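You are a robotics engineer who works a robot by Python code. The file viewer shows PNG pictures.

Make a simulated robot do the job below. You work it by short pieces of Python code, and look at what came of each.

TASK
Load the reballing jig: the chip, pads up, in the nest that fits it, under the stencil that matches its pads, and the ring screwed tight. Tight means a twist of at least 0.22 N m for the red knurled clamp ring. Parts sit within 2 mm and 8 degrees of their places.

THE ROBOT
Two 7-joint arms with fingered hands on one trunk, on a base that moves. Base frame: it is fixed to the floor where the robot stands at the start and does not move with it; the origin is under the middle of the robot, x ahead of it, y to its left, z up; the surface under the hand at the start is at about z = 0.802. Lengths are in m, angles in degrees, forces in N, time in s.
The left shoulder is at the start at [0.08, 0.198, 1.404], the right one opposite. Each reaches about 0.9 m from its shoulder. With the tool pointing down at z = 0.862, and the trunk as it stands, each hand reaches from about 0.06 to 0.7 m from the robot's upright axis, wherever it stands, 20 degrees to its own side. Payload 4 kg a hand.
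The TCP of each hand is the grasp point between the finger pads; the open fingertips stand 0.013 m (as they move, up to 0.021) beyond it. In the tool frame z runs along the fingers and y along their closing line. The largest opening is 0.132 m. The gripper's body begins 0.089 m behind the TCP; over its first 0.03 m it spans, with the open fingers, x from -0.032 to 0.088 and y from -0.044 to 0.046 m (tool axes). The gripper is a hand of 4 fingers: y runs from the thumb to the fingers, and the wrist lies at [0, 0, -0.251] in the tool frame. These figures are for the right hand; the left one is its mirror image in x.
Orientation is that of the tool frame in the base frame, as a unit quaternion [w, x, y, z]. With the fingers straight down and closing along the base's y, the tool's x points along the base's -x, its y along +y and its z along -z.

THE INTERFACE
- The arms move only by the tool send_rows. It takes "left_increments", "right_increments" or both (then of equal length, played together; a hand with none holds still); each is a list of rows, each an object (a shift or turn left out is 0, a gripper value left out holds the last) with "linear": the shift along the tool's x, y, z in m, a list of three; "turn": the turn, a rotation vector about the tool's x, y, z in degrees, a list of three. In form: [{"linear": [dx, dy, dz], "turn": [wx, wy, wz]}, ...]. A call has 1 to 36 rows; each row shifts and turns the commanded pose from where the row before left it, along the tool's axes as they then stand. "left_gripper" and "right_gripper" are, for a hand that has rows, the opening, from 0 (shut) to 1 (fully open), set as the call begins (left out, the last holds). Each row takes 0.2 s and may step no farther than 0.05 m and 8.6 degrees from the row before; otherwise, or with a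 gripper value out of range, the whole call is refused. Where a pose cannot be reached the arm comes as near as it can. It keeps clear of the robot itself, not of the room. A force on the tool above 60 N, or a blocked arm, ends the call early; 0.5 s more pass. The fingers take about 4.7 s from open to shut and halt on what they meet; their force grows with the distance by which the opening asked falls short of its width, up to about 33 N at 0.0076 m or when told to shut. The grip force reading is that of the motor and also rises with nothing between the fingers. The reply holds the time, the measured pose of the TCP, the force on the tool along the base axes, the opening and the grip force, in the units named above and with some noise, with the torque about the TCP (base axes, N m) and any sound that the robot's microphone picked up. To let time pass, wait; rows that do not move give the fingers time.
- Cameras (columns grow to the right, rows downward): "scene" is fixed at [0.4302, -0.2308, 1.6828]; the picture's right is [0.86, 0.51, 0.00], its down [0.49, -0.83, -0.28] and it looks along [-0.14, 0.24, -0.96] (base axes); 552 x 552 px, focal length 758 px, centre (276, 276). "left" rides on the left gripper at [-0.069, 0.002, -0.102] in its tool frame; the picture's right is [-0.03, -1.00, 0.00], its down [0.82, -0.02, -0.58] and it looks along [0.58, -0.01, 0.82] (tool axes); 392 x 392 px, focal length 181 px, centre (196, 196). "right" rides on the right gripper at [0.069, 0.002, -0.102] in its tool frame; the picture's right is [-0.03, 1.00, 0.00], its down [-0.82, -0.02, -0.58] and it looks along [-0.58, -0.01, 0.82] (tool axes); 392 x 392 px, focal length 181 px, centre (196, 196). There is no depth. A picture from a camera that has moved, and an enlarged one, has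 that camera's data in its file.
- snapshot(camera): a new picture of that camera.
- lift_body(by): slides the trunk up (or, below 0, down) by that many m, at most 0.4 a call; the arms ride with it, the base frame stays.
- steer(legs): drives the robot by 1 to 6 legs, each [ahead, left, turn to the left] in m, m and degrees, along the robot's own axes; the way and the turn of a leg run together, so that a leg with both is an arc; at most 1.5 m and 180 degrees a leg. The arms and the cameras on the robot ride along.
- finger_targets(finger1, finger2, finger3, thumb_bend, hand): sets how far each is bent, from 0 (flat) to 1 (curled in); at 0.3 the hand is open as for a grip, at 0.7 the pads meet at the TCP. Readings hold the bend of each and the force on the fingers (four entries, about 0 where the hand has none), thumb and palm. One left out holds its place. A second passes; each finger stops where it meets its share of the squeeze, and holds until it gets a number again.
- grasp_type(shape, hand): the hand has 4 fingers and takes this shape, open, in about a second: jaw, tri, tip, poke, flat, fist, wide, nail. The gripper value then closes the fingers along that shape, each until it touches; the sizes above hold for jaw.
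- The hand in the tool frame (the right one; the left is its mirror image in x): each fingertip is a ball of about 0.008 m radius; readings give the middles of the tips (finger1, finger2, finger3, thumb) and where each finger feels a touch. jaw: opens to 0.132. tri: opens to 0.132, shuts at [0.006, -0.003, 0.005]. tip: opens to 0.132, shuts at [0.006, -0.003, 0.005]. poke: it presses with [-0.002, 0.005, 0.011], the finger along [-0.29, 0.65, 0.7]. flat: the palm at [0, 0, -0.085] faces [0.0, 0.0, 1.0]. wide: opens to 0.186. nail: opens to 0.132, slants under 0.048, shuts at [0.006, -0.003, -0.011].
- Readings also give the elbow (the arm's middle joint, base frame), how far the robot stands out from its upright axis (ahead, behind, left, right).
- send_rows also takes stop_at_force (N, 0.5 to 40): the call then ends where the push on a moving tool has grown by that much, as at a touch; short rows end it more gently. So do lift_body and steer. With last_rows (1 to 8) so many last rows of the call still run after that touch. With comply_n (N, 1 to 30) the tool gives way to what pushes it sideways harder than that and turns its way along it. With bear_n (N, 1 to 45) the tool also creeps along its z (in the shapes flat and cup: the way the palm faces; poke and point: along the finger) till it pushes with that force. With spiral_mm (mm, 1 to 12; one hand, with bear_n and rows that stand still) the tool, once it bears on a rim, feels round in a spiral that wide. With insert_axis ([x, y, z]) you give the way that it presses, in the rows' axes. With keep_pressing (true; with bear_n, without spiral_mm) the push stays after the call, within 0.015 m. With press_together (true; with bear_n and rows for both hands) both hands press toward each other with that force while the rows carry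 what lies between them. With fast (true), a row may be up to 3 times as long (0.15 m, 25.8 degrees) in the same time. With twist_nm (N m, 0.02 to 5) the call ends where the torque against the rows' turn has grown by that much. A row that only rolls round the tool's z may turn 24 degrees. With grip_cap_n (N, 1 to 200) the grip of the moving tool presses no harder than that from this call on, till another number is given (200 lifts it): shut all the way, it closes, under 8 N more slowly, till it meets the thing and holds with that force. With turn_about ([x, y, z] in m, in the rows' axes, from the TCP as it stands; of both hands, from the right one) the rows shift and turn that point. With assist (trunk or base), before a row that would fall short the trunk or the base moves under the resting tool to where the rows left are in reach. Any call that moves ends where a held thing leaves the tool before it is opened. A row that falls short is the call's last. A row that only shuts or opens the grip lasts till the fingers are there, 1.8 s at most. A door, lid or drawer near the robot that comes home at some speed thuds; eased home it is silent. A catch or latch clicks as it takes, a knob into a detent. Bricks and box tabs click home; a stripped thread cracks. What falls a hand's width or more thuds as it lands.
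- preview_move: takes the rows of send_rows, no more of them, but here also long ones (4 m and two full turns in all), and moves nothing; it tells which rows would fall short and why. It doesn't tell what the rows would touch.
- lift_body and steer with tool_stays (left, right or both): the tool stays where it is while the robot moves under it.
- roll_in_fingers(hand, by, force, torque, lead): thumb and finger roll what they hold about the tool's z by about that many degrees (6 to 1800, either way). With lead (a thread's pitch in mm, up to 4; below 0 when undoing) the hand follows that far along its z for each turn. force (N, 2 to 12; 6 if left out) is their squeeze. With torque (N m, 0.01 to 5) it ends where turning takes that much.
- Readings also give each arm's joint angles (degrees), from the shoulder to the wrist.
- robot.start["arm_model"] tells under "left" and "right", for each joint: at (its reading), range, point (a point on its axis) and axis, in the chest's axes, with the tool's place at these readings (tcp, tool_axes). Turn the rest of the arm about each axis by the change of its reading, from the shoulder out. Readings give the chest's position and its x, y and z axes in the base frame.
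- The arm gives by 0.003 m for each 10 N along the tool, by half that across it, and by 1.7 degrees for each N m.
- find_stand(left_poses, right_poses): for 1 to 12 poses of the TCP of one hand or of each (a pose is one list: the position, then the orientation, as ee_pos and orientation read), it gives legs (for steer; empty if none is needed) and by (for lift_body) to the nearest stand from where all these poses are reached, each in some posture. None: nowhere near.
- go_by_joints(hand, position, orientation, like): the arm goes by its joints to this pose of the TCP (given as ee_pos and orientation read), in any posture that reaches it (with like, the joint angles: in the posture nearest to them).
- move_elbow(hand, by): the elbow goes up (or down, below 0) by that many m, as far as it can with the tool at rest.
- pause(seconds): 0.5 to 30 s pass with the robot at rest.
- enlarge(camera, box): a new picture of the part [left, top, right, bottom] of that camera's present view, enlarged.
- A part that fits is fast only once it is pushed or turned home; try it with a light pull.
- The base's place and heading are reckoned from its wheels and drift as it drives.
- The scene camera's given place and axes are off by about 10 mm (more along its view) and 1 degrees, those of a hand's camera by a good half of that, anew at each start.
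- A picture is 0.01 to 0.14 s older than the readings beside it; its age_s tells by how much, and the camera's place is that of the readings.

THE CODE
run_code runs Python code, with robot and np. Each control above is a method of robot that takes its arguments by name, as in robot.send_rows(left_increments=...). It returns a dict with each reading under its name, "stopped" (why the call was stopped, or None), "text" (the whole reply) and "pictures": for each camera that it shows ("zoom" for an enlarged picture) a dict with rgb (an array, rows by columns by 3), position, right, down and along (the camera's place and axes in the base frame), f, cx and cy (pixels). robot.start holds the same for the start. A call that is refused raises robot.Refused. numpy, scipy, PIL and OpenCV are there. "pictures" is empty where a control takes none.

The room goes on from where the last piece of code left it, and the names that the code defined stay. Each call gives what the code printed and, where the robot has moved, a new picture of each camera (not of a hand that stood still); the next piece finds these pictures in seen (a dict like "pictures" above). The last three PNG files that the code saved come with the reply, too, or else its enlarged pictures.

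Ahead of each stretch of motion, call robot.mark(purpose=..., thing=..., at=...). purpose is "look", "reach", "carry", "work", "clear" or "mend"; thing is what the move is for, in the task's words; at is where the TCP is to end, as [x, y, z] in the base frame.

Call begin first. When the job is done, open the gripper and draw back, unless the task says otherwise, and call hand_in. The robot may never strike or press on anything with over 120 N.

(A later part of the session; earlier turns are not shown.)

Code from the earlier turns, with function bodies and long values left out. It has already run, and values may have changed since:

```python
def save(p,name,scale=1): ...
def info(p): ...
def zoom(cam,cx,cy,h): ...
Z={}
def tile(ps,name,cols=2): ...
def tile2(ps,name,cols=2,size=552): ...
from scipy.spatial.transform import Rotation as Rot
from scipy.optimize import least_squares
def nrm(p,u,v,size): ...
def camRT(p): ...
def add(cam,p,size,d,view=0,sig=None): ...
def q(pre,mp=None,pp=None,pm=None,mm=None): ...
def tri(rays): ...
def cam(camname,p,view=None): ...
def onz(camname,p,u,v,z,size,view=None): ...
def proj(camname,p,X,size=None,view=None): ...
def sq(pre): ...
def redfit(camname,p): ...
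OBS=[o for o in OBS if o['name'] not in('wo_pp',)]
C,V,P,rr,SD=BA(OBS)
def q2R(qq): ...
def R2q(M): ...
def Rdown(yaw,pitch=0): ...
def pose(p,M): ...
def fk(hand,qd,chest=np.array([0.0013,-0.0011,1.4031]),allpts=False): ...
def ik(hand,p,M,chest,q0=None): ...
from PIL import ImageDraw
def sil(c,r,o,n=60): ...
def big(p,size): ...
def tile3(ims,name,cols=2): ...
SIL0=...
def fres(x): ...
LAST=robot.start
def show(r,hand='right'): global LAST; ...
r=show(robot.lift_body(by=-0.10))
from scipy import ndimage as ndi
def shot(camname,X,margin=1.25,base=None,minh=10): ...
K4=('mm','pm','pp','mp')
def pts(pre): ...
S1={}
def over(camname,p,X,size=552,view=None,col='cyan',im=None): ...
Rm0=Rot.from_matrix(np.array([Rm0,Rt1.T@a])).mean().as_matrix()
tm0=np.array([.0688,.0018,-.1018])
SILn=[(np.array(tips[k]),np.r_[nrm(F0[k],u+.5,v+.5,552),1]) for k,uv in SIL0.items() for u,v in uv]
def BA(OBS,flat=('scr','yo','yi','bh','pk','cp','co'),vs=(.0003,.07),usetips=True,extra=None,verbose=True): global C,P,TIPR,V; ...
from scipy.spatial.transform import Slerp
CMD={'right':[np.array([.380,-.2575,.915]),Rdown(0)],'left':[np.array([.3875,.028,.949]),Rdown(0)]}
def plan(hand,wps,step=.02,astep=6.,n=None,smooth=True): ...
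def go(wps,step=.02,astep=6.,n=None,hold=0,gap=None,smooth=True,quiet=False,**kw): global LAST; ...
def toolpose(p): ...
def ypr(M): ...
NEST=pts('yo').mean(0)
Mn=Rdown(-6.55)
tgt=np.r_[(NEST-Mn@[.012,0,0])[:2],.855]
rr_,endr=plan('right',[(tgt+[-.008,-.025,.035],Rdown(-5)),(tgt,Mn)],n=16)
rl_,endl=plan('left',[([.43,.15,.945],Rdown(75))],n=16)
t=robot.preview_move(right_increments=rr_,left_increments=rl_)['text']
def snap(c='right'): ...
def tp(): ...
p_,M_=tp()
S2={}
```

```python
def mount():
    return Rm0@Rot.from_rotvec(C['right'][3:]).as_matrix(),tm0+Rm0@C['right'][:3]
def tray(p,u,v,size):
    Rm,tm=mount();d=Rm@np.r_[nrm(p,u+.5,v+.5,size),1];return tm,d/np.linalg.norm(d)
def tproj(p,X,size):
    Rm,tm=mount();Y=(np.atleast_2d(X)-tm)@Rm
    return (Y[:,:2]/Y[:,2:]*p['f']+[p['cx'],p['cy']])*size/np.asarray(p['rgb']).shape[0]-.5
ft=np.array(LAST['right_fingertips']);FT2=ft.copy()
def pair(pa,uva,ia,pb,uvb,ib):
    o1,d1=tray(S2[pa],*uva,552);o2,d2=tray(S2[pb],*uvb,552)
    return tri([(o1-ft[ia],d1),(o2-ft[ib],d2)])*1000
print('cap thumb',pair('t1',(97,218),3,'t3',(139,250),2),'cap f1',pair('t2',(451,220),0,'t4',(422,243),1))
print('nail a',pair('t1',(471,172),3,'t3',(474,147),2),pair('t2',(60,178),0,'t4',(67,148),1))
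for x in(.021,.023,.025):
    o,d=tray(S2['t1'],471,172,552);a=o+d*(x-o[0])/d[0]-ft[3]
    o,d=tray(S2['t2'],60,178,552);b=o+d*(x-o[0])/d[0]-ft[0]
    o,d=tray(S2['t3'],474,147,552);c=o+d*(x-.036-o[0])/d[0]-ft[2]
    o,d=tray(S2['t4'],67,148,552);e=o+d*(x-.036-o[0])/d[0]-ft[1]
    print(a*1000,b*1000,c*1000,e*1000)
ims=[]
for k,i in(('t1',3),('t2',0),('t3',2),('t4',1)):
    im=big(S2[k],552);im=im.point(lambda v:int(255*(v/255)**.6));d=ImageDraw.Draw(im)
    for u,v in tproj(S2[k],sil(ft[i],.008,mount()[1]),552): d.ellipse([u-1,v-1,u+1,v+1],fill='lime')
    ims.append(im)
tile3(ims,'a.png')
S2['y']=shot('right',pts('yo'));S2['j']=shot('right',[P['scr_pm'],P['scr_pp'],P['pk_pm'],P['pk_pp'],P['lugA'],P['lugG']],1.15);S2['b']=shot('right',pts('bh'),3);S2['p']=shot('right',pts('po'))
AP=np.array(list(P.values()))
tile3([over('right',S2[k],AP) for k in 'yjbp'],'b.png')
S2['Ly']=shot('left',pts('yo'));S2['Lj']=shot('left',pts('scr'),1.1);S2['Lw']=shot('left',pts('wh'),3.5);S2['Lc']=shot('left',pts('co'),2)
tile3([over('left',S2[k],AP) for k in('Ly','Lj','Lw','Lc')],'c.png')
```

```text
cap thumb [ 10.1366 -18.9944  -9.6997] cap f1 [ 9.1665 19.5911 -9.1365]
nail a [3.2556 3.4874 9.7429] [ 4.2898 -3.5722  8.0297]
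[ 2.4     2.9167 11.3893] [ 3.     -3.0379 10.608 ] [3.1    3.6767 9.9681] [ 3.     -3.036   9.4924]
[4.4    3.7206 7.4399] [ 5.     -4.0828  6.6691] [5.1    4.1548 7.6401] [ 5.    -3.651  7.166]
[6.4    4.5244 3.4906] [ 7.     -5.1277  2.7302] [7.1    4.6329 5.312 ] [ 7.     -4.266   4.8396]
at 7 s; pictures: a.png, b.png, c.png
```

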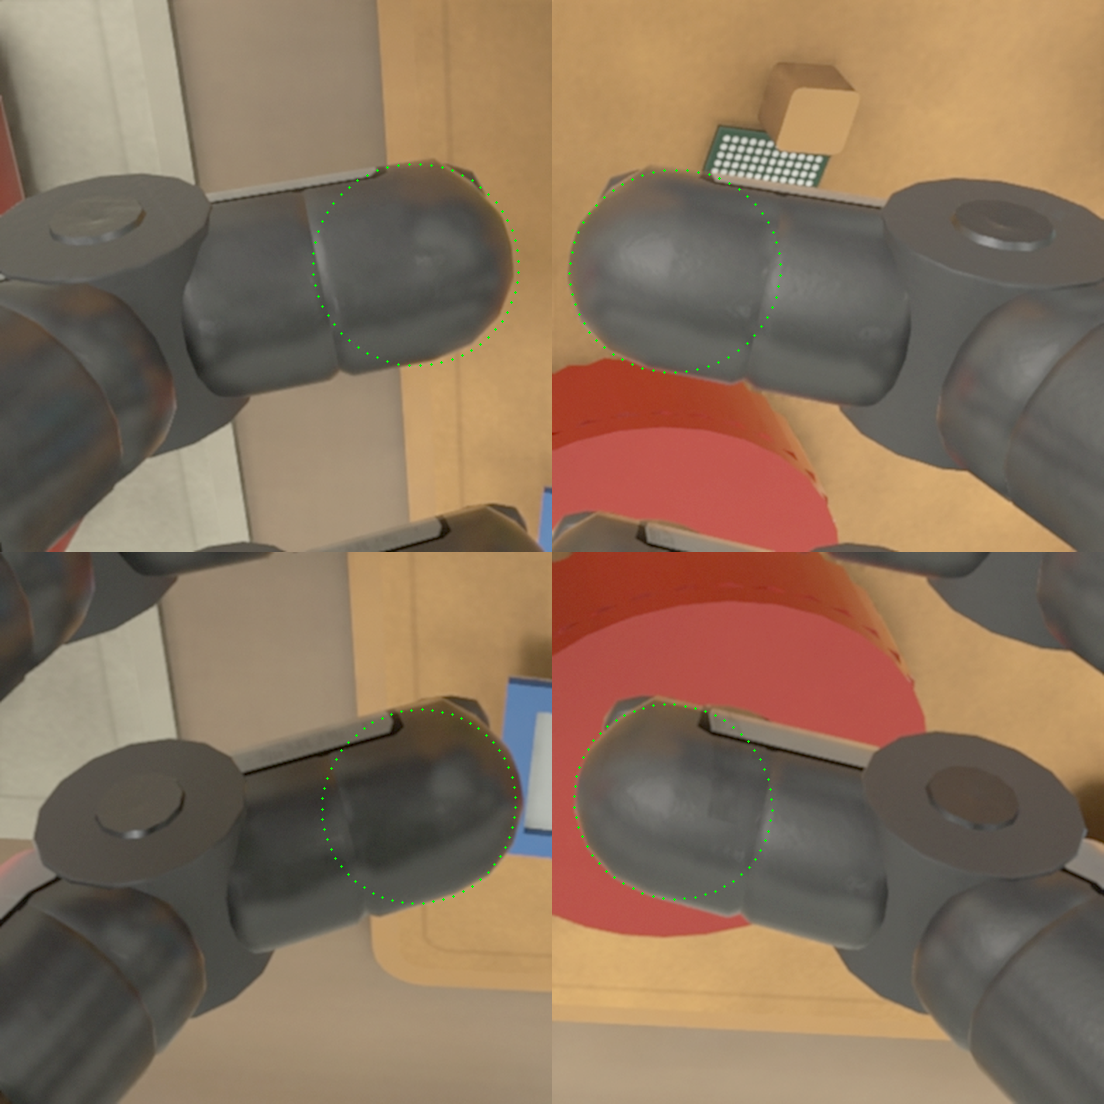

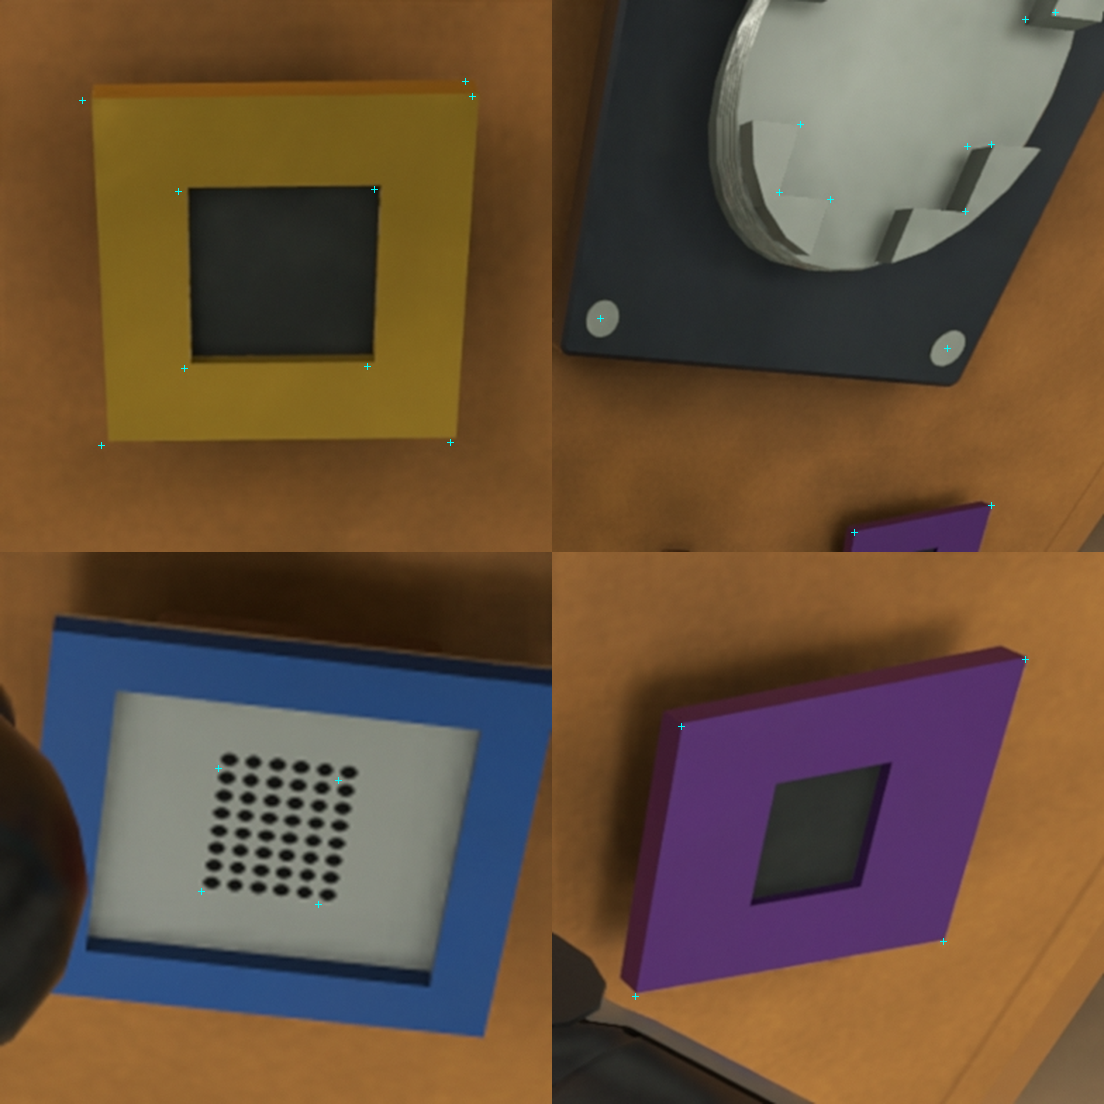

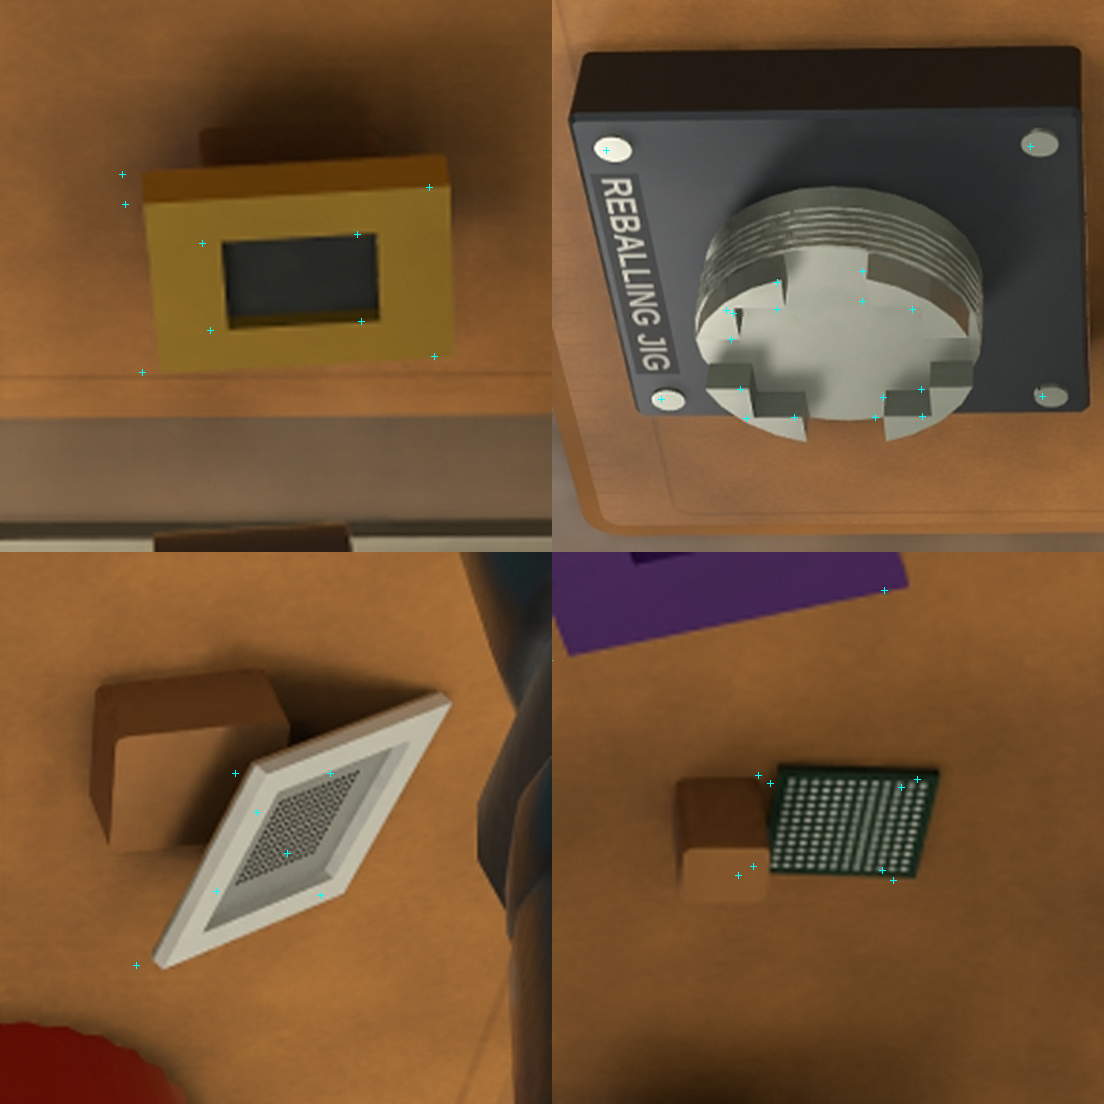

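```python
add('right',S2['y'],552,{**q('yo',mm=(91,98),mp=(479,93),pp=(457,437),pm=(108,441)),**q('yi',mm=(187,187),mp=(381,185),pp=(374,361),pm=(191,363)),**q('yb',mm=(94,84),mp=(472,79))},2)
add('right',S2['j'],552,{**q('scr',pm=(50.5,318),pp=(395.5,348)),**q('pk',pm=(229,192),pp=(413,211)),'lugC':(439,146),'lugF':(250,124),'lugE':(279,199),'lugD':(360,209),'lugDf':(343,210),'lugCf':(418,149)},2,.001)
add('right',S2['b'],552,q('bh',mm=(229,207),mp=(348,220),pp=(327,343),pm=(211,331)),2)
add('right',S2['p'],552,q('po',mm=(132,172),mp=(474,106),pp=(392,388),pm=(86,441)),2)
add('left',S2['Ly'],552,{**q('yo',mp=(144,203),pp=(451,185),pm=(454,356),mm=(161,372)),**q('yi',mp=(222,241),pp=(377,233),pm=(380,321),mm=(229,329)),**q('yb',mp=(143,172),pp=(447,155))},2)
add('left',S2['Lj'],552,{**q('scr',mp=(61,149),pp=(487.5,143.5),pm=(499,395),mm=(116,400)),'lugG':(250,417),'lugF':(333,416),'lugFf':(332,391),'lugGf':(249,393),'pk_pm':(379,416),'pk_mm':(203,418),'lugH':(196,389),'lugE':(378,387)},2,.0007)
add('left',S2['Lw'],552,{**q('wo',mp=(263,222),pp=(452,152),pm=(344,342),mm=(163,417))},2)
add('scene',Z['white'],1104,q('wo',pp=(938,631)))
add('scene',Z['jig'],1104,{'lugD':(685,566)},0,.0003)
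add('left',S1['Lj'],1104,{'lugGf':(650,659),'lugFf':(752,487)},1)
add('right',S1['Ry'],552,q('yb',mm=(154,98)),1);add('left',S1['Ly'],552,q('yb',pp=(202,123)),1)
SIL2=[('t1',3,[(490,200),(508,235),(513,262),(505,300),(478,335),(440,357)]),('t2',0,[(45,200),(22,238),(17,268),(26,308),(52,343),(90,366)]),
      ('t3',2,[(500,183),(517,215),(523,245),(515,283),(490,318),(455,340)]),('t4',1,[(48,185),(28,220),(24,250),(34,288),(60,322),(95,342)])]
sn=[(FT2[i],np.r_[nrm(S2[k],u+.5,v+.5,552),1]) for k,i,uv in SIL2 for u,v in uv]
keep=[s for s,(k,j) in zip(SILn,[(k,j) for k,uv in SIL0.items() for j in range(len(uv))]) if (k in('thumb','f3') and j>=3) or (k in('f1','f2') and j<3)]
SILc=np.array([s[0] for s in keep+sn]);SILd=np.array([s[1]/np.linalg.norm(s[1]) for s in keep+sn])
BA(OBS,vs=(.0004,.1))
for k in('scr','pk','yo','yi','co','cp','wh','wo','po'): sq(k)
for n in P:
    if n[:2] in('lu','wo','sp','yb'): print(n,P[n])
pT,MT=tp()
S2['Lt']=shot('left',[pT+MT@FT2[0],pT+MT@FT2[1]],1.7)
im=big(S2['Lt'],1104).point(lambda v:int(255*(v/255)**.5));d=ImageDraw.Draw(im)
for i in(0,1):
    for u,v in proj('left',S2['Lt'],sil(pT+MT@FT2[i],.008,cam('left',S2['Lt'],2)[1]),1104,2): d.ellipse([u-1,v-1,u+1,v+1],fill='lime')
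im.save('a.png')
tile3([big(p,552).point(lambda v:int(255*(v/255)**.5)) for p in(zoom('scene',398,142,16),zoom('scene',500,232,16),zoom('scene',522,212,16),zoom('right',160,176,10))],'b.png')
```

```text
scene [ 3.0257 -1.5666 -9.5823] [-0.0629 -0.3198 -0.4475] sd [2.4 2.8 1.5] [0.19 0.16 0.12]
right [-5.0985 -2.2035 -7.8585] [ 0.4144  0.0428 -0.2804] sd [0.3 0.6 1. ] [0.1  0.11 0.1 ]
left [ 0.2669  1.9247 -1.7293] [-0.1761 -0.4122 -0.3604] sd [0.6 0.8 1. ] [0.09 0.1  0.11]
('left', 0) [-0.02  0.32 -0.44] [ 0.008 -0.062  0.006]
('left', 1) [ 0.07  0.12 -0.43] [-0.023  0.021 -0.016]
('left', 2) [-0.06 -0.42  0.86] [ 0.006  0.019 -0.009]
('right', 0) [-0.5  -0.45 -0.4 ] [ 0.03   0.001 -0.054]
('right', 1) [ 0.57 -0.04  0.56] [-0.027  0.05   0.093]
('right', 2) [ 0.14  0.41 -0.18] [ 0.02   0.024 -0.034]
tip [-0.      0.0002] rms 0.6052106825028983 [('right', 0, 'lugBf', array([-1.8,  3.2])), ('left', 0, 'wo_mp', array([ 1.5, -2.9]))]
scr c [ 0.335  -0.0863  0.8168] size 0.0701 0.0701 yaw -11.71 -11.68 n [ 0.0003 -0.      1.    ]
pk c [ 0.335  -0.0863  0.8335] size 0.0304 0.0303 yaw -11.81 -11.71 n [0.0001 0.0002 1.    ]
yo c [ 0.4112 -0.1634  0.814 ] size 0.0301 0.0301 yaw -6.58 -6.75 n [-0.0006  0.      1.    ]
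yi c [ 0.4111 -0.1634  0.8141] size 0.0154 0.0155 yaw -6.57 -6.71 n [0.0001 0.0011 1.    ]
co c [ 0.4352 -0.1088  0.8032] size 0.015 0.015 yaw -15.15 -15.6 n [ 0.0007 -0.      1.    ]
cp c [ 0.4352 -0.1088  0.8031] size 0.0124 0.0124 yaw -15.38 -15.43 n [-0.0001  0.0004  1.    ]
wh c [ 0.526  -0.0629  0.81  ] size 0.0128 0.0123 yaw -20.18 -21.49 n [ 0.5246 -0.1759  0.8329]
wo c [ 0.5265 -0.0629  0.8109] size 0.0303 0.0299 yaw -22.16 -21.31 n [ 0.453  -0.1603  0.877 ]
po c [ 0.4287 -0.0499  0.8139] size 0.03 0.03 yaw 4.91 4.68 n [0.0018 0.006  1.    ]
lugA [ 0.3315 -0.0697  0.8336]
lugAf [ 0.331  -0.0699  0.8282]
lugB [ 0.3214 -0.0761  0.8333]
lugBf [ 0.3211 -0.0763  0.8283]
lugC [ 0.3451 -0.0725  0.8321]
lugCf [ 0.345  -0.0723  0.8272]
lugD [ 0.3517 -0.0824  0.8324]
lugE [ 0.3487 -0.0961  0.8335]
lugF [ 0.3389 -0.1025  0.8335]
lugFf [ 0.3386 -0.1028  0.8283]
lugG [ 0.3252 -0.0998  0.8334]
lugGf [ 0.3247 -0.1002  0.8282]
lugH [ 0.3186 -0.09    0.8334]
spot1 [ 0.3269 -0.1424  0.8025]
spot2 [ 0.4685 -0.1558  0.8016]
wo_mm [ 0.5087 -0.0718  0.8184]
wo_mp [ 0.5196 -0.044   0.8179]
wo_pm [ 0.5333 -0.0818  0.8039]
wo_pp [ 0.5442 -0.054   0.8033]
yb_mm [ 0.3945 -0.1766  0.8105]
yb_mp [ 0.398  -0.1468  0.8105]
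yb_pp [ 0.4278 -0.1498  0.8109]
at 7 s; pictures: a.png, b.png
```

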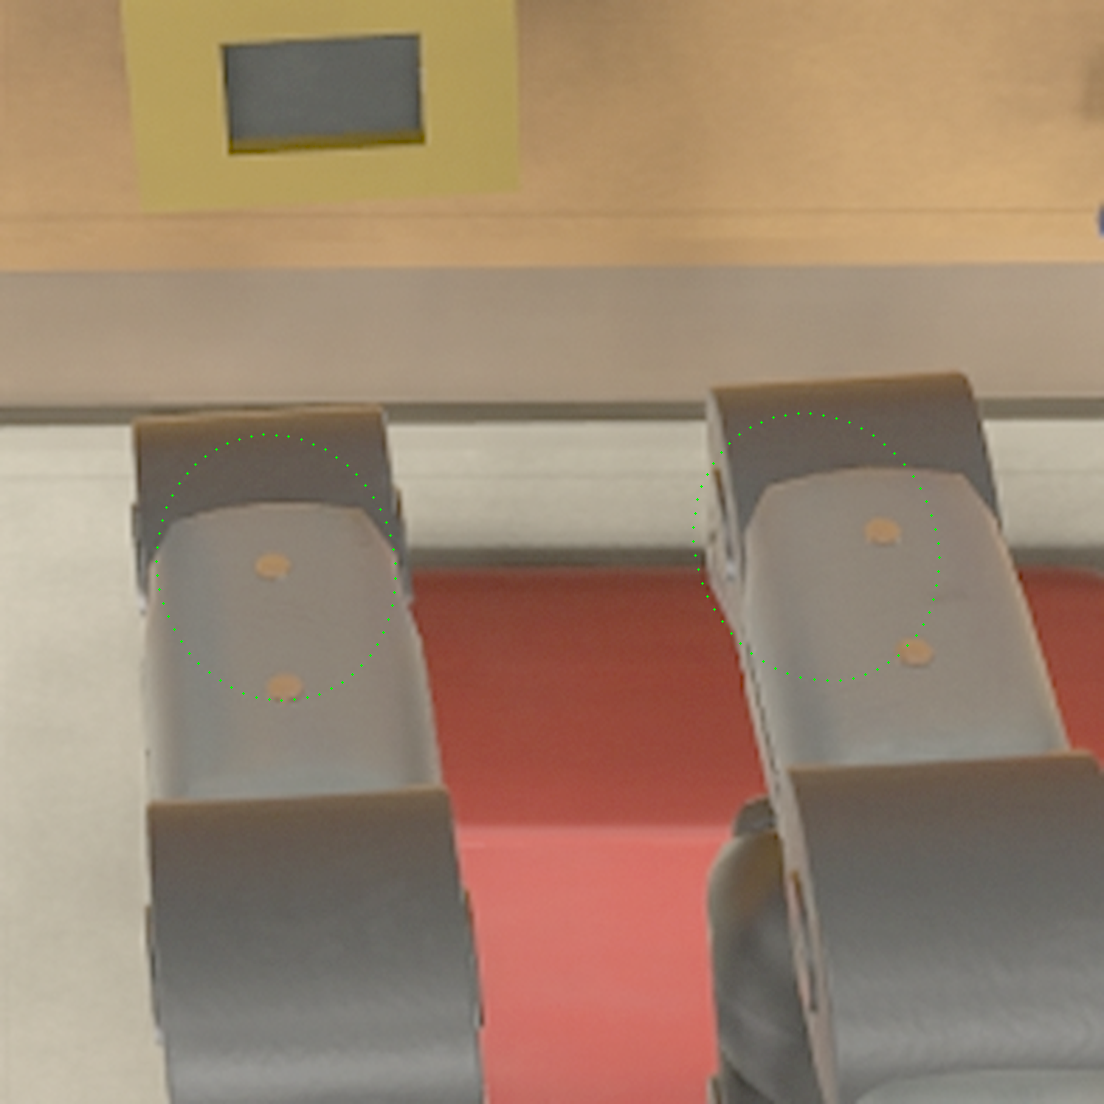

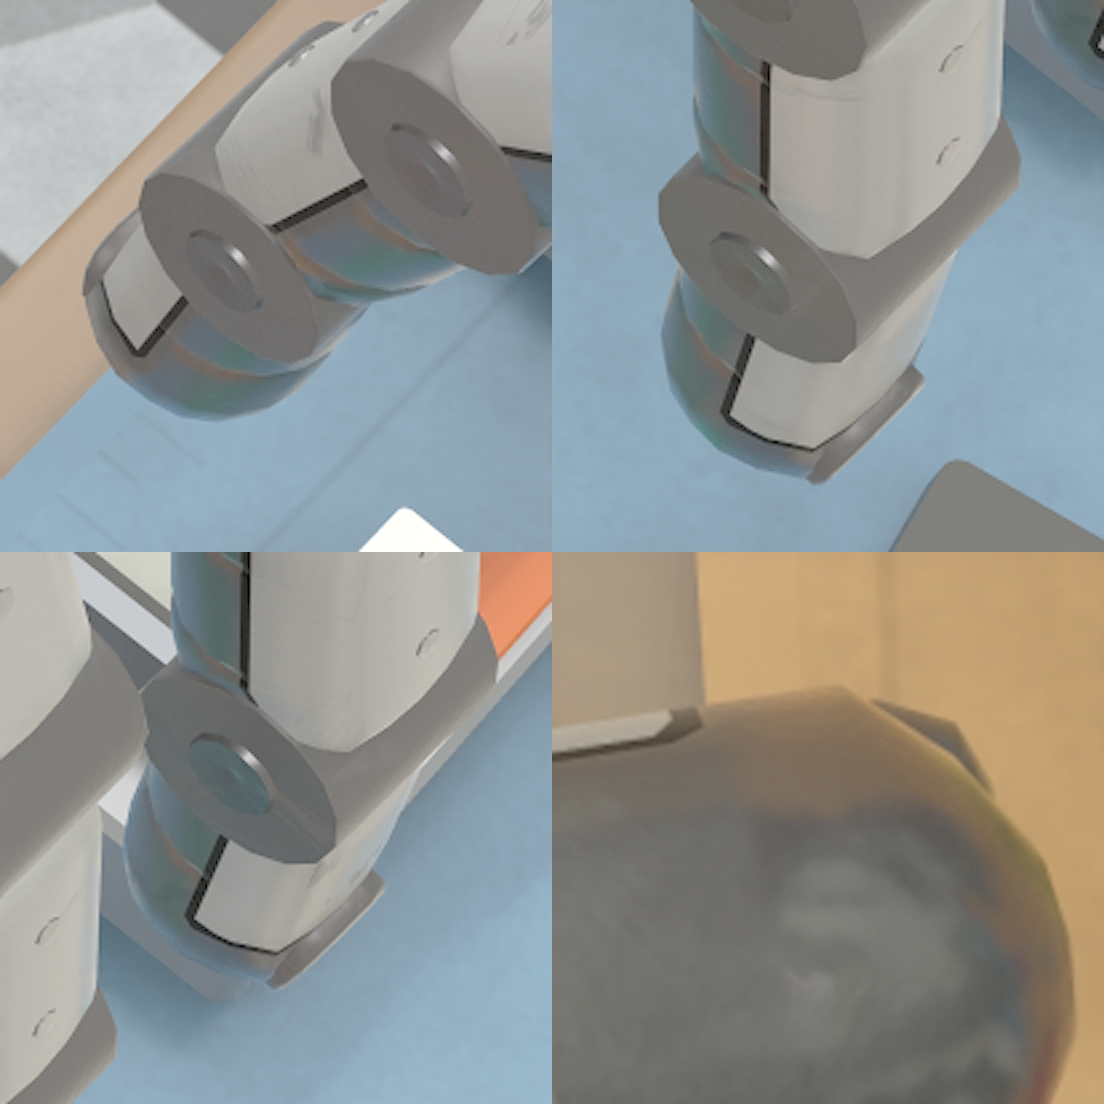

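```python
JIG=pts('scr').mean(0);JY=-11.7;RJ=Rot.from_euler('z',JY,degrees=True).as_matrix()
print('base corners',[RJ.T@(onz('scene',Z['jig'],u,v,.8163,1104)-JIG) for u,v in[(790,300),(810,797),(290,315)]])
NEST=pts('yo').mean(0);Mn=Rdown(-6.65)
PIN=np.array([-.018,0,-.0113])
tgt=NEST+[0,0,.0035]-Mn@PIN
print(tgt,'f1 ball in jig',RJ.T@(tgt+Mn@FT2[0]-JIG),'joint',RJ.T@(tgt+Mn@(FT2[0]+[0,.019,-.0095])-JIG))
def go(wps,step=.02,astep=6.,n=None,hold=0,gap=None,smooth=True,quiet=False,**kw):
    global LAST
    rows,end=plan('right',wps,step,astep,n,smooth) if wps else ([],CMD['right'])
    rows+=[dict(linear=[0,0,0])]*hold
    if gap is not None: kw['right_gripper']=float(np.clip(gap/.132,0,1))
    r=robot.send_rows(right_increments=rows,**kw)
    CMD['right']=end if not (r['stopped'] or 'bear_n' in kw) else [np.array(r['right_ee_pos']),end[1]]
    LAST=r
    if not quiet:
        show(r);a,b=tp();print('   cmd',CMD['right'][0],ypr(CMD['right'][1]),'cam',a,ypr(b))
    return r
off=np.array([.0009,-.0003,.0003])
robot.mark(purpose='reach',thing='yellow nest that fits the chip',at=tgt.tolist())
r=go([(tgt+off+[0,0,.022],Rdown(-6.9)),(tgt+off,None)],step=.008,hold=1)
S3={'y':shot('right',pts('yo'),1.5),'all':zoom('right',215,170,110),'Ly':shot('left',pts('yo'),2.5),'s':shot('right',[P['scr_pm'],P['scr_pp']],1.3)}
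AP=np.array(list(P.values()))
over('right',S3['y'],AP,1104).save('a.png')
tile3([over('right',S3['all'],AP),over('left',S3['Ly'],AP,view=2),over('right',S3['s'],AP)],'b.png')
```

```text
base corners [array([ 0.0009,  0.0415, -0.0005]), array([ 0.0422, -0.0006, -0.0005]), array([-0.0414,  0.0003, -0.0005])]
[ 0.3933 -0.1613  0.8062] f1 ball in jig [ 0.0518 -0.0352  0.0002] joint [ 0.0502 -0.0162  0.0097]
t 9.1 stopped: None
   ee_pos [0.394, -0.1611, 0.8072]
   orientation [-0.003, 0.058, 0.998, 0.001]
   force [0.3, 0.0, -0.8]
   ft_torque [0.0, 0.02, -0.01]
   finger_gap 0.0372
   grasp_force 0.0
   finger forces [0.0, 0.0, 0.1, 0.0, 0.0, 0.0]
   fingertips [[0.018, 0.0282, -0.0108], [-0.018, 0.0277, -0.0112], [-0.0181, -0.0281, -0.0116], [0.0186, -0.0275, -0.0113]]
   joint angles [-6.6, -28.2, 47.9, 85.3, 131.2, 132.9, 54.4]
  * right joints allow a turn about the tool's z of [120.0, -240.0]
   cmd [ 0.3942 -0.1616  0.8065] [-6.9  0.   0. ] cam [ 0.3927 -0.1614  0.8054] [-6.66  0.29  0.08]
at 9 s; pictures: scene, right, a.png, b.png
```

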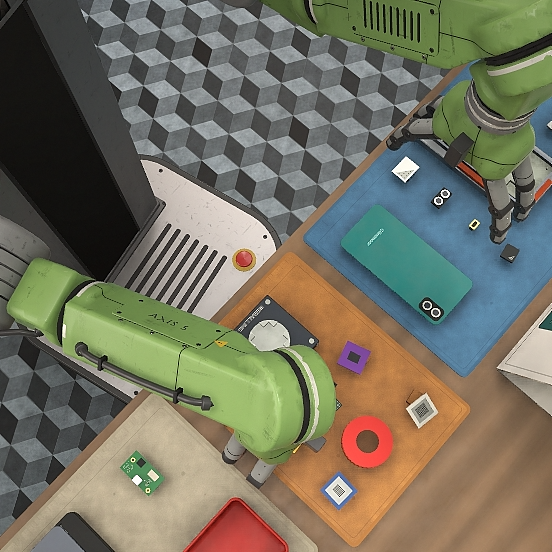

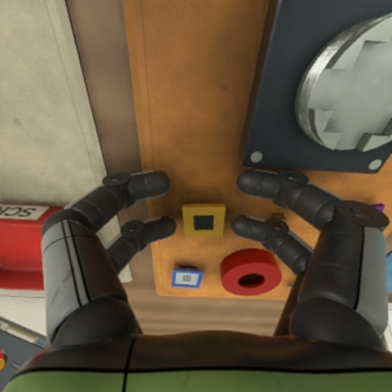

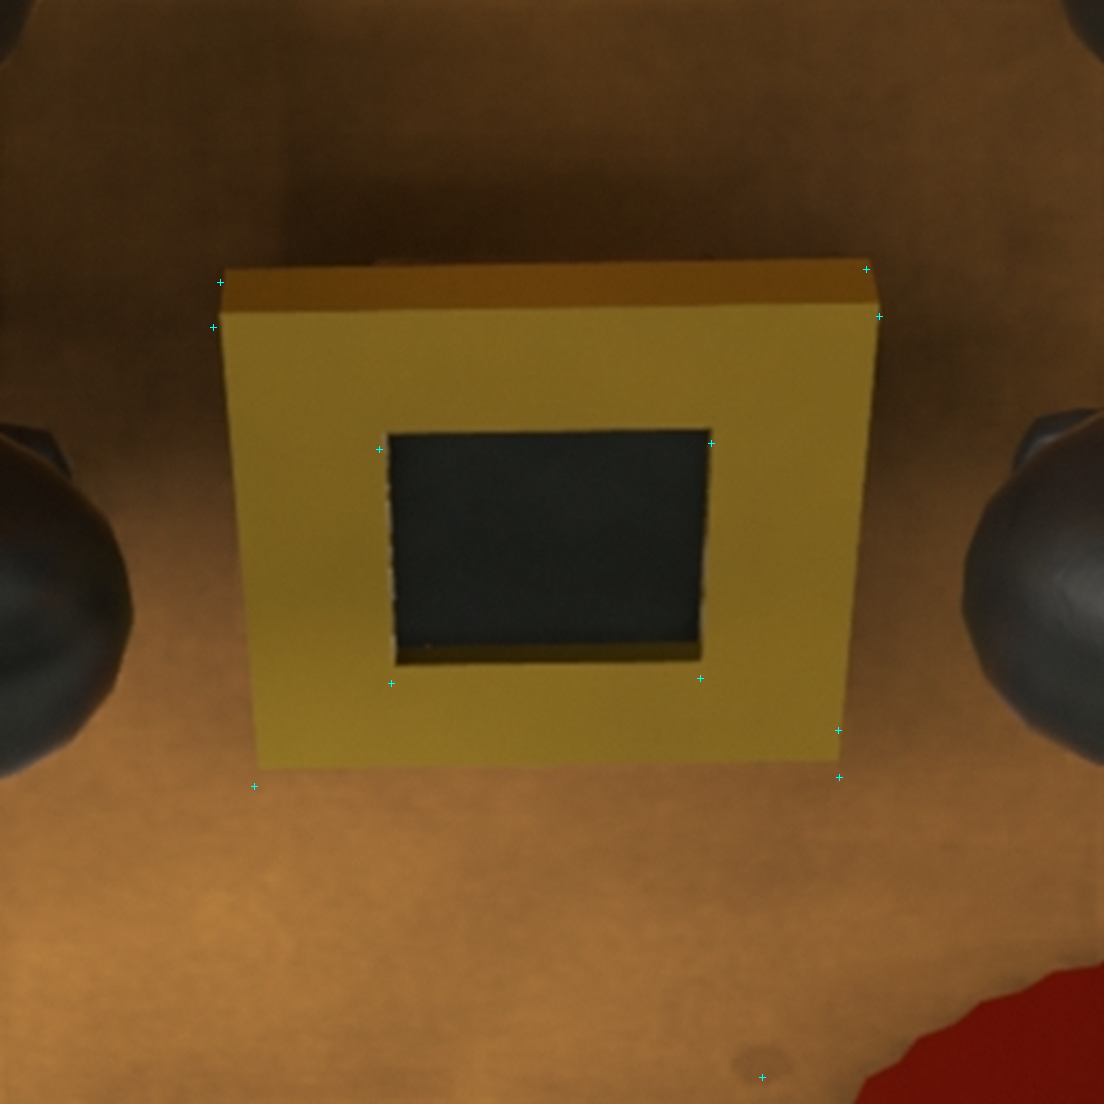

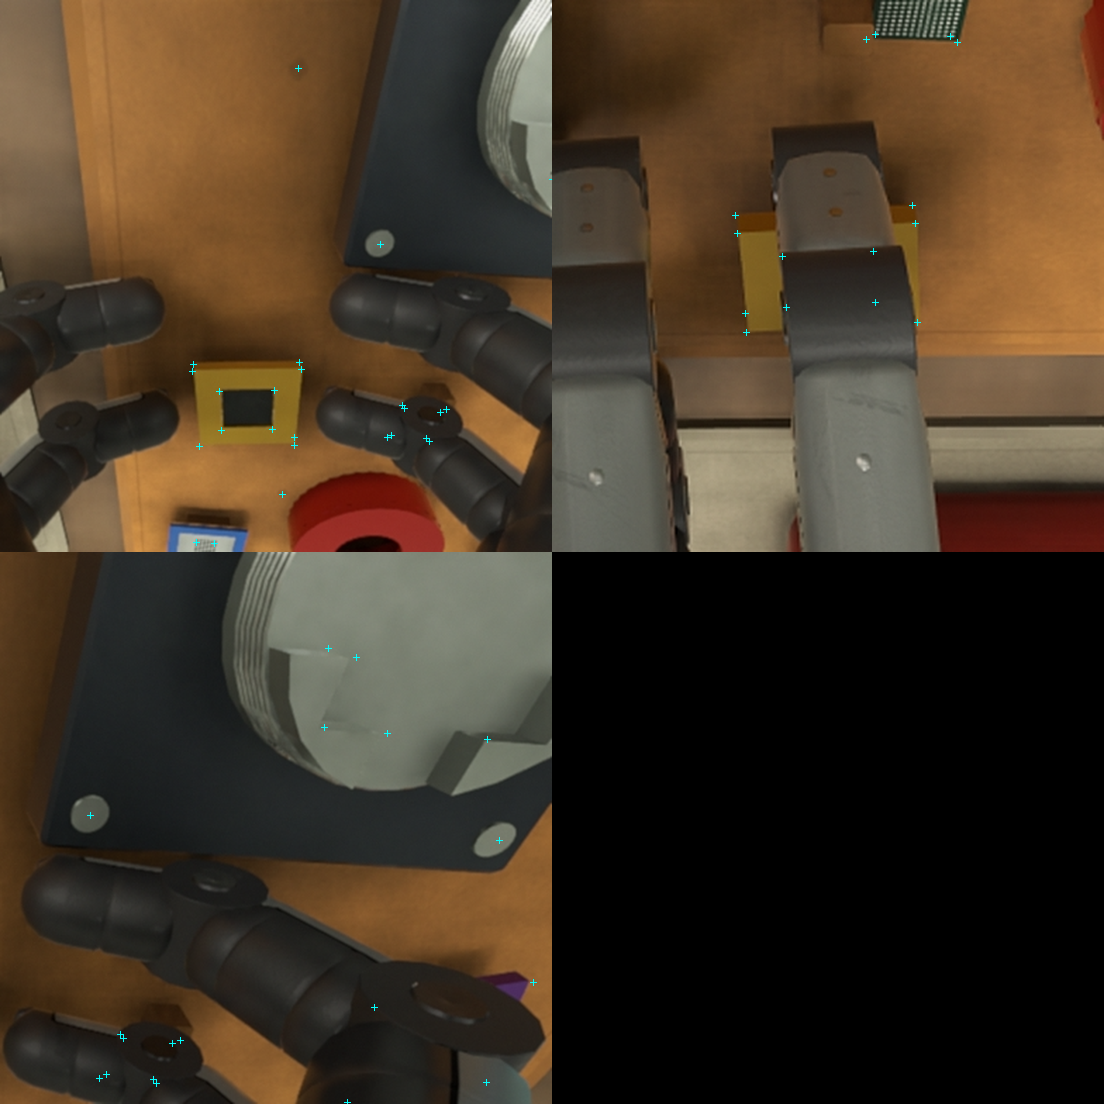

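```python
def edgepts(p,a,b,size,search=4,t0=.12,t1=.88,n=24,sm=1.0):
    """sub-pixel edge points near segment a-b (display px); returned in display px"""
    im=np.asarray(p['rgb']).astype(float);s=im.shape[0]/size
    a=(np.array(a,float)+.5)*s-.5;b=(np.array(b,float)+.5)*s-.5
    d=b-a;Ln=np.linalg.norm(d);d/=Ln;nn=np.array([-d[1],d[0]]);ts=np.linspace(t0,t1,n);o=np.arange(-search-4,search+4.01,.25);out=[]
    hw=max(1,Ln*(t1-t0)/n/2)
    for t in ts:
        c=a+d*Ln*t;G=c+o[:,None,None]*nn+np.linspace(-hw,hw,5)[None,:,None]*d
        pr=np.stack([ndi.map_coordinates(im[...,k],[G[...,1],G[...,0]],order=1,mode='nearest').mean(1) for k in range(3)],1)
        g=np.linalg.norm(ndi.gaussian_filter1d(pr,4*sm,axis=0,order=1),axis=1);g[abs(o)>search]=0;i=g.argmax()
        den=g[i-1]-2*g[i]+g[i+1];x=o[i]+(.125*(g[i-1]-g[i+1])/den if den else 0)
        out.append(c+nn*x)
    return (np.array(out)+.5)/s-.5
def fitline(X):
    X=np.array(X);w=np.ones(len(X),bool)
    for it in range(4):
        c=X[w].mean(0);nn=np.linalg.svd(X[w]-c)[2][1];e=(X-c)@nn;w=abs(e)<max(2.5*1.48*np.median(abs(e)),.3)
    return np.r_[nn,-nn@c]
def quad(p,uv,size,search=3,spans=None):
    ls=[]
    for i in range(4):
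        sp=spans[i] if spans else [(.1,.9)]
        ls.append(fitline(np.vstack([edgepts(p,uv[i],uv[(i+1)%4],size,search,a,b,max(4,int(30*(b-a)))) for a,b in sp])))
    out=[]
    for i in range(4):
        x=np.cross(ls[i-1],ls[i]);out.append(x[:2]/x[2])
    return np.array(out)
def SQ(h,z=0): return np.array([[-h,-h,z],[h,-h,z],[h,h,z],[-h,h,z]])
FL=np.diag([-1.,1,-1])
def pnp(X,Ns,x0=None,level=None,sig=.0003):
    """object pose in the tool frame; object's axes like the base's when the tool is down"""
    Rm,tm=mount();X=np.array(X);Ns=np.array(Ns)
    def res(x):
        Y=(X@(FL@Rot.from_euler('ZYX',x[3:],degrees=True).as_matrix()).T+x[:3]-tm)@Rm
        r=((Y[:,:2]/Y[:,2:]-Ns)/sig).ravel()
        return r if level is None else np.r_[r,(x[4:]-level[:2])/level[2]]
    s=least_squares(res,x0 if x0 is not None else [-.018,0,0,0,0,0],x_scale=[.001]*3+[1]*3)
    return s.x,np.sqrt((s.fun**2).mean())
def NS(p,uv,size): return [nrm(p,u+.5,v+.5,size) for u,v in uv]
uo=quad(S3['y'],[(219,313),(259,769),(840,760),(880,303)],1104);ui=quad(S3['y'],[(386,434),(395,666),(702,661),(712,429)],1104,2)
print(uo,ui)
for lv in(None,(0,0,.1)):
    print(pnp(np.r_[SQ(.015),SQ(.0077)],NS(S3['y'],np.r_[uo,ui],1104),level=lv),pnp(SQ(.015),NS(S3['y'],uo,1104),level=lv))
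def qd(pre,uv): return {pre+'_'+k:tuple(x) for k,x in zip(K4,uv)}
add('right',S3['y'],1104,{**qd('yo',uo),**qd('yi',ui),**q('yb',mm=(226,269),mp=(870,258)),'spot2':(762,1063)},3)
add('right',S3['s'],552,{**q('scr',pm=(90,261.5),pp=(495,287.5))},3,.001)
BA(OBS,vs=(.0006,.12))
for k in('scr','pk','yo','yi','co'): sq(k)
Rc,tc=cam('right',S3['y'],3);Rm,tm=mount();M=Rc@Rm.T;print('tool',tc-M@tm,ypr(M),'nest in tool',M.T@(pts('yo').mean(0)-(tc-M@tm)))
```

```text
[[219.1712 313.1109]
 [258.1099 768.1576]
 [837.9106 759.9718]
 [879.7695 302.2563]] [[386.7099 433.1589]
 [395.9593 664.7241]
 [697.5412 661.69  ]
 [711.2891 428.2424]]
(array([-0.0184,  0.0003, -0.0076, -0.1384, -0.0924, -0.0317]), np.float64(1.4348268231948482)) (array([-0.0182,  0.0003, -0.0078, -0.0773,  0.0012, -0.0141]), np.float64(0.4127077214736295))
(array([-0.0184,  0.0002, -0.0076, -0.1312, -0.038 , -0.0124]), np.float64(1.3607636032536607)) (array([-0.0182,  0.0003, -0.0078, -0.0742,  0.0004, -0.0048]), np.float64(0.3700555778264212))
scene [ 2.6917 -1.6384 -9.7518] [-0.0748 -0.2817 -0.4265] sd [2.5 2.8 1.8] [0.18 0.16 0.13]
right [-5.0666 -2.3282 -7.8367] [ 0.3479  0.0235 -0.2814] sd [0.3 0.6 1. ] [0.1  0.11 0.11]
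left [ 0.3201  1.5145 -1.6748] [-0.1695 -0.4255 -0.3299] sd [0.7 0.9 1.1] [0.1  0.11 0.12]
('left', 0) [-0.04  0.5  -0.55] [ 0.026 -0.086 -0.01 ]
('left', 1) [-0.02  0.17 -0.49] [-0.009 -0.    -0.024]
('left', 2) [ 0.07 -0.64  1.03] [-0.03   0.055  0.01 ]
('right', 0) [-0.61 -0.71 -0.28] [ 0.04   0.009 -0.018]
('right', 1) [ 0.61 -0.15  0.81] [0.006 0.036 0.117]
('right', 2) [0.21 0.42 0.16] [ 0.064  0.012 -0.014]
('right', 3) [-0.17  0.31 -0.71] [-0.087  0.005 -0.08 ]
tip [-0.      0.0002] rms 0.6077126113964593 [('right', 0, 'lugBf', array([-1.7,  3.2]))]
scr c [ 0.3352 -0.0862  0.8163] size 0.0701 0.0702 yaw -11.74 -11.71 n [ 0.0002 -0.0001  1.    ]
pk c [ 0.3352 -0.0862  0.8331] size 0.0304 0.0303 yaw -11.82 -11.74 n [0.     0.0002 1.    ]
yo c [ 0.4114 -0.1634  0.8136] size 0.0301 0.0301 yaw -6.64 -6.77 n [-0.0004  0.0003  1.    ]
yi c [ 0.4114 -0.1634  0.8136] size 0.0154 0.0154 yaw -6.73 -6.74 n [0.0007 0.0009 1.    ]
co c [ 0.4354 -0.1088  0.8028] size 0.015 0.015 yaw -15.18 -15.63 n [ 0.0006 -0.      1.    ]
tool [ 0.3927 -0.1615  0.8063] [-6.59  0.21  0.03] nest in tool [-0.0187  0.0003 -0.0073]
at 9 s; pictures: none, as the robot has not moved
```

```python
r=go(None,hold=6,gap=.023,grip_cap_n=8)
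print(r['text'])
S4={'y':shot('right',pts('yo'),1.5)}
over('right',S4['y'],pts('yo'),1104).save('a.png')
```

```text
t 11.3 stopped: None
   ee_pos [0.3931, -0.1599, 0.8092]
   orientation [0.0, 0.058, 0.998, 0.001]
   force [-1.3, 0.0, 4.4]
   ft_torque [-0.01, -0.06, 0.03]
   finger_gap 0.0225
   grasp_force 0.0
   finger forces [0.0, 2.4, 2.4, 0.0, 0.0, 0.0]
   fingertips [[0.0174, 0.0194, -0.0104], [-0.0171, 0.0204, -0.0104], [-0.0182, -0.0204, -0.0115], [0.0183, -0.0202, -0.0106]]
   joint angles [-6.6, -28.3, 48.0, 85.4, 131.1, 133.0, 54.4]
  * left_mean force [0.14, 0.06, -0.09]
  * right_mean force [-0.17, -0.16, 1.81]
  * right_touch [None, [-0.0182, 0.0146, -0.0066], [-0.0184, -0.0159, -0.0062], None]
  * right joints allow a turn about the tool's z of [120.0, -240.0]
   cmd [ 0.3942 -0.1616  0.8065] [-6.9  0.   0. ] cam [ 0.3931 -0.1614  0.807 ] [-6.54 -0.01  0.09]
time_s: 11.3
left_ee_pos: [0.4298, 0.1503, 0.9462]
left_orientation: [-0.002, -0.611, 0.792, 0.001]
left_force: [-0.5, -0.1, -0.9]
left_mean force: [0.14, 0.06, -0.09]
left_ft_torque: [0.0, -0.02, 0.0]
left_finger_gap: 0.1318
left_grasp_force: 0.2
left_shape: jaw
left_bend: [0.3, 0.3, 0.3, 0.3]
left_finger forces: [0.0, 0.0, 0.0, 0.0, 0.0, 0.0]
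left_fingertips: [[-0.0179, 0.074, 0.0045], [0.0184, 0.0744, 0.0046], [0.0176, -0.0732, 0.0047], [-0.0182, -0.0738, 0.0052]]
left_joint angles: [-7.6, -32.7, 84.2, 65.4, 109.6, 159.9, -77.7]
left_elbow: [0.1447, 0.188, 1.0913]
right_ee_pos: [0.3931, -0.1599, 0.8092]
right_orientation: [0.0, 0.058, 0.998, 0.001]
right_force: [-1.3, 0.0, 4.4]
right_mean force: [-0.17, -0.16, 1.81]
right_ft_torque: [-0.01, -0.06, 0.03]
right_finger_gap: 0.0225
right_grasp_force: 0.0
right_shape: nail
right_bend: [0.69, 0.68, 0.68, 0.53]
right_finger forces: [0.0, 2.4, 2.4, 0.0, 0.0, 0.0]
right_fingertips: [[0.0174, 0.0194, -0.0104], [-0.0171, 0.0204, -0.0104], [-0.0182, -0.0204, -0.0115], [0.0183, -0.0202, -0.0106]]
right_touch: [-, [-0.0182, 0.0146, -0.0066], [-0.0184, -0.0159, -0.0062], -]
right_joint angles: [-6.6, -28.3, 48.0, 85.4, 131.1, 133.0, 54.4]
right_elbow: [0.0916, -0.1996, 1.0134]
right joints allow a turn about the tool's z of: [120.0, -240.0]
trunk travel left (down, up): [-0.718, 0.122]
robot x, y, heading: [0.0007, 0.0025, -0.0]
stands out: [0.516, 0.275, 0.275, 0.275]
chest position: [0.0016, 0.0003, 1.3089]
chest axes: [[1.0, 0.0, -0.0009], [0.0, 1.0, -0.0001], [0.0009, 0.0001, 1.0]]
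at 11 s; pictures: scene, right, a.png
```

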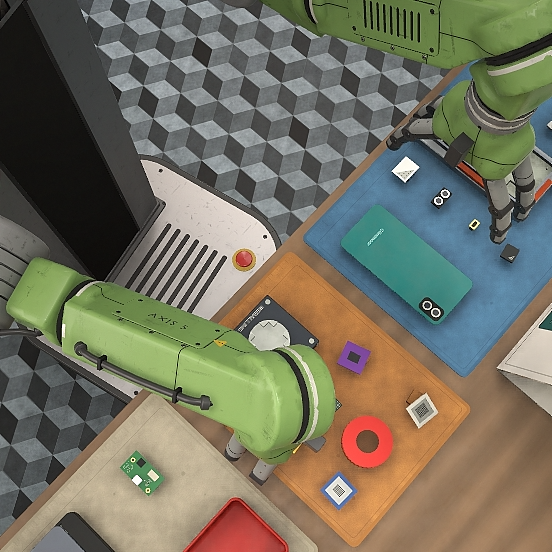

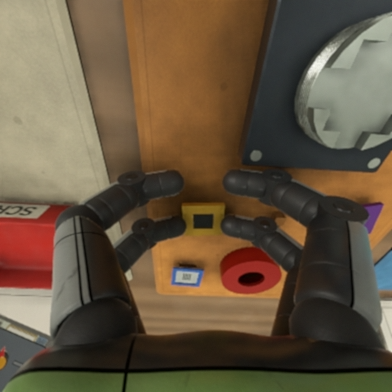

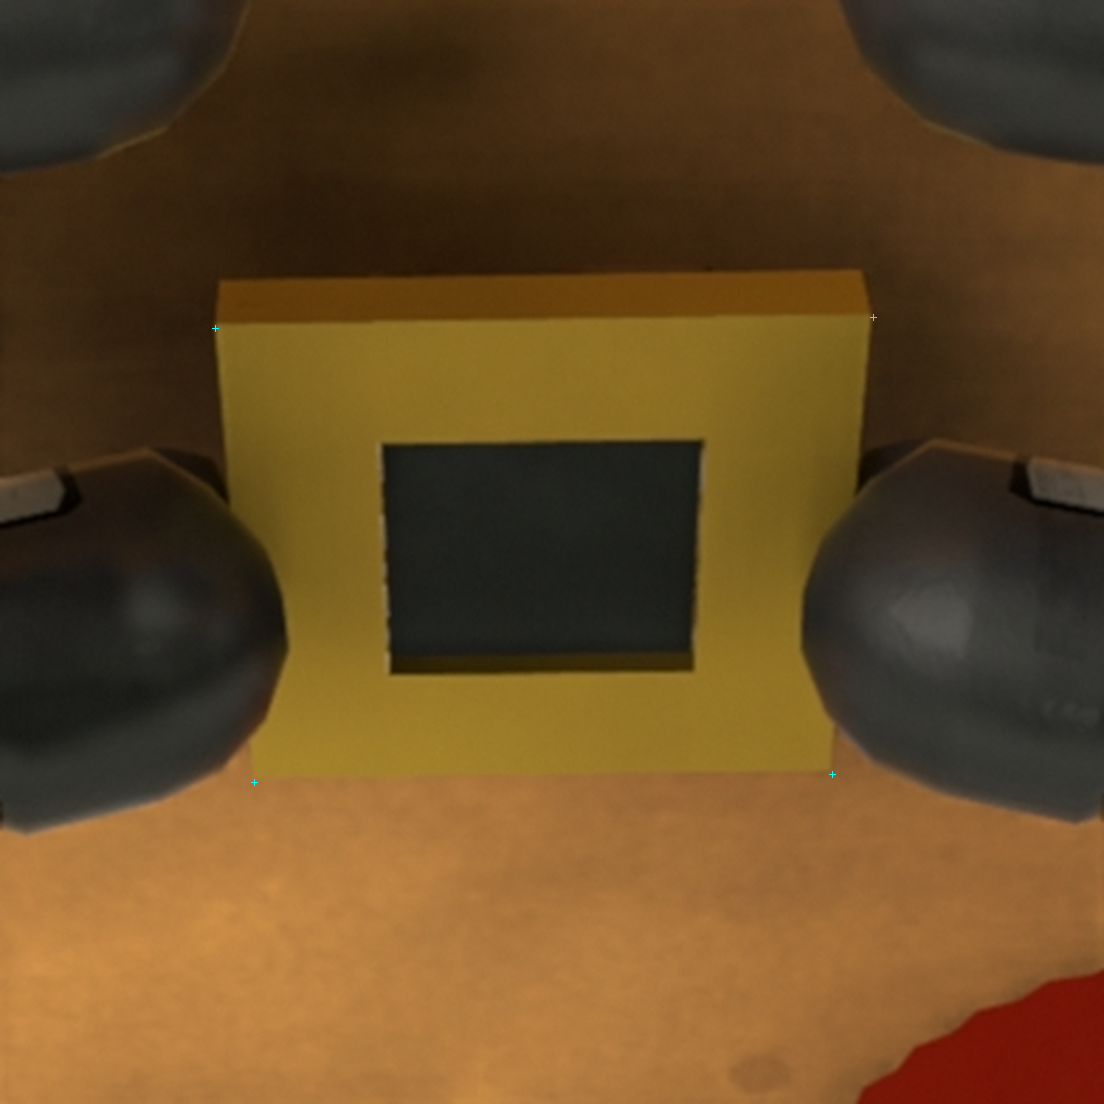

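```python
SP=[[(.03,.36),(.96,.99)],[(.1,.9)],[(.02,.07),(.66,.97)],[(.1,.9)]]
uo=quad(S4['y'],[(215,324),(253,777),(831,770),(872,313)],1104,spans=SP);print(uo)
print(pnp(SQ(.015),NS(S4['y'],uo,1104)))
for uv,sg in(((213,460),-1),((872,455),1)):
  for x in(-.0135,-.013,-.012):
    o,d=tray(S4['y'],*uv,1104);print((o+d*(x-o[0])/d[0])*1000)
a=zoom('right',181,219,9);b=zoom('right',226,219,9)
tile3([big(p,552).point(lambda v:int(255*(v/255)**.45)) for p in(a,b)],'a.png')
```

```text
[[214.097  324.0184]
 [252.7219 777.7729]
 [829.0653 769.534 ]
 [871.3308 313.3274]]
(array([-0.0179, -0.0001, -0.0068, -0.1976,  0.1545, -0.1431]), np.float64(0.5233100401937812))
[-13.5    -16.0009  -3.9677]
[-13.     -15.9282  -4.5466]
[-12.     -15.7829  -5.7045]
[-13.5     16.0581  -4.4089]
[-13.      15.9504  -4.9853]
[-12.      15.735   -6.1382]
at 11 s; pictures: a.png
```

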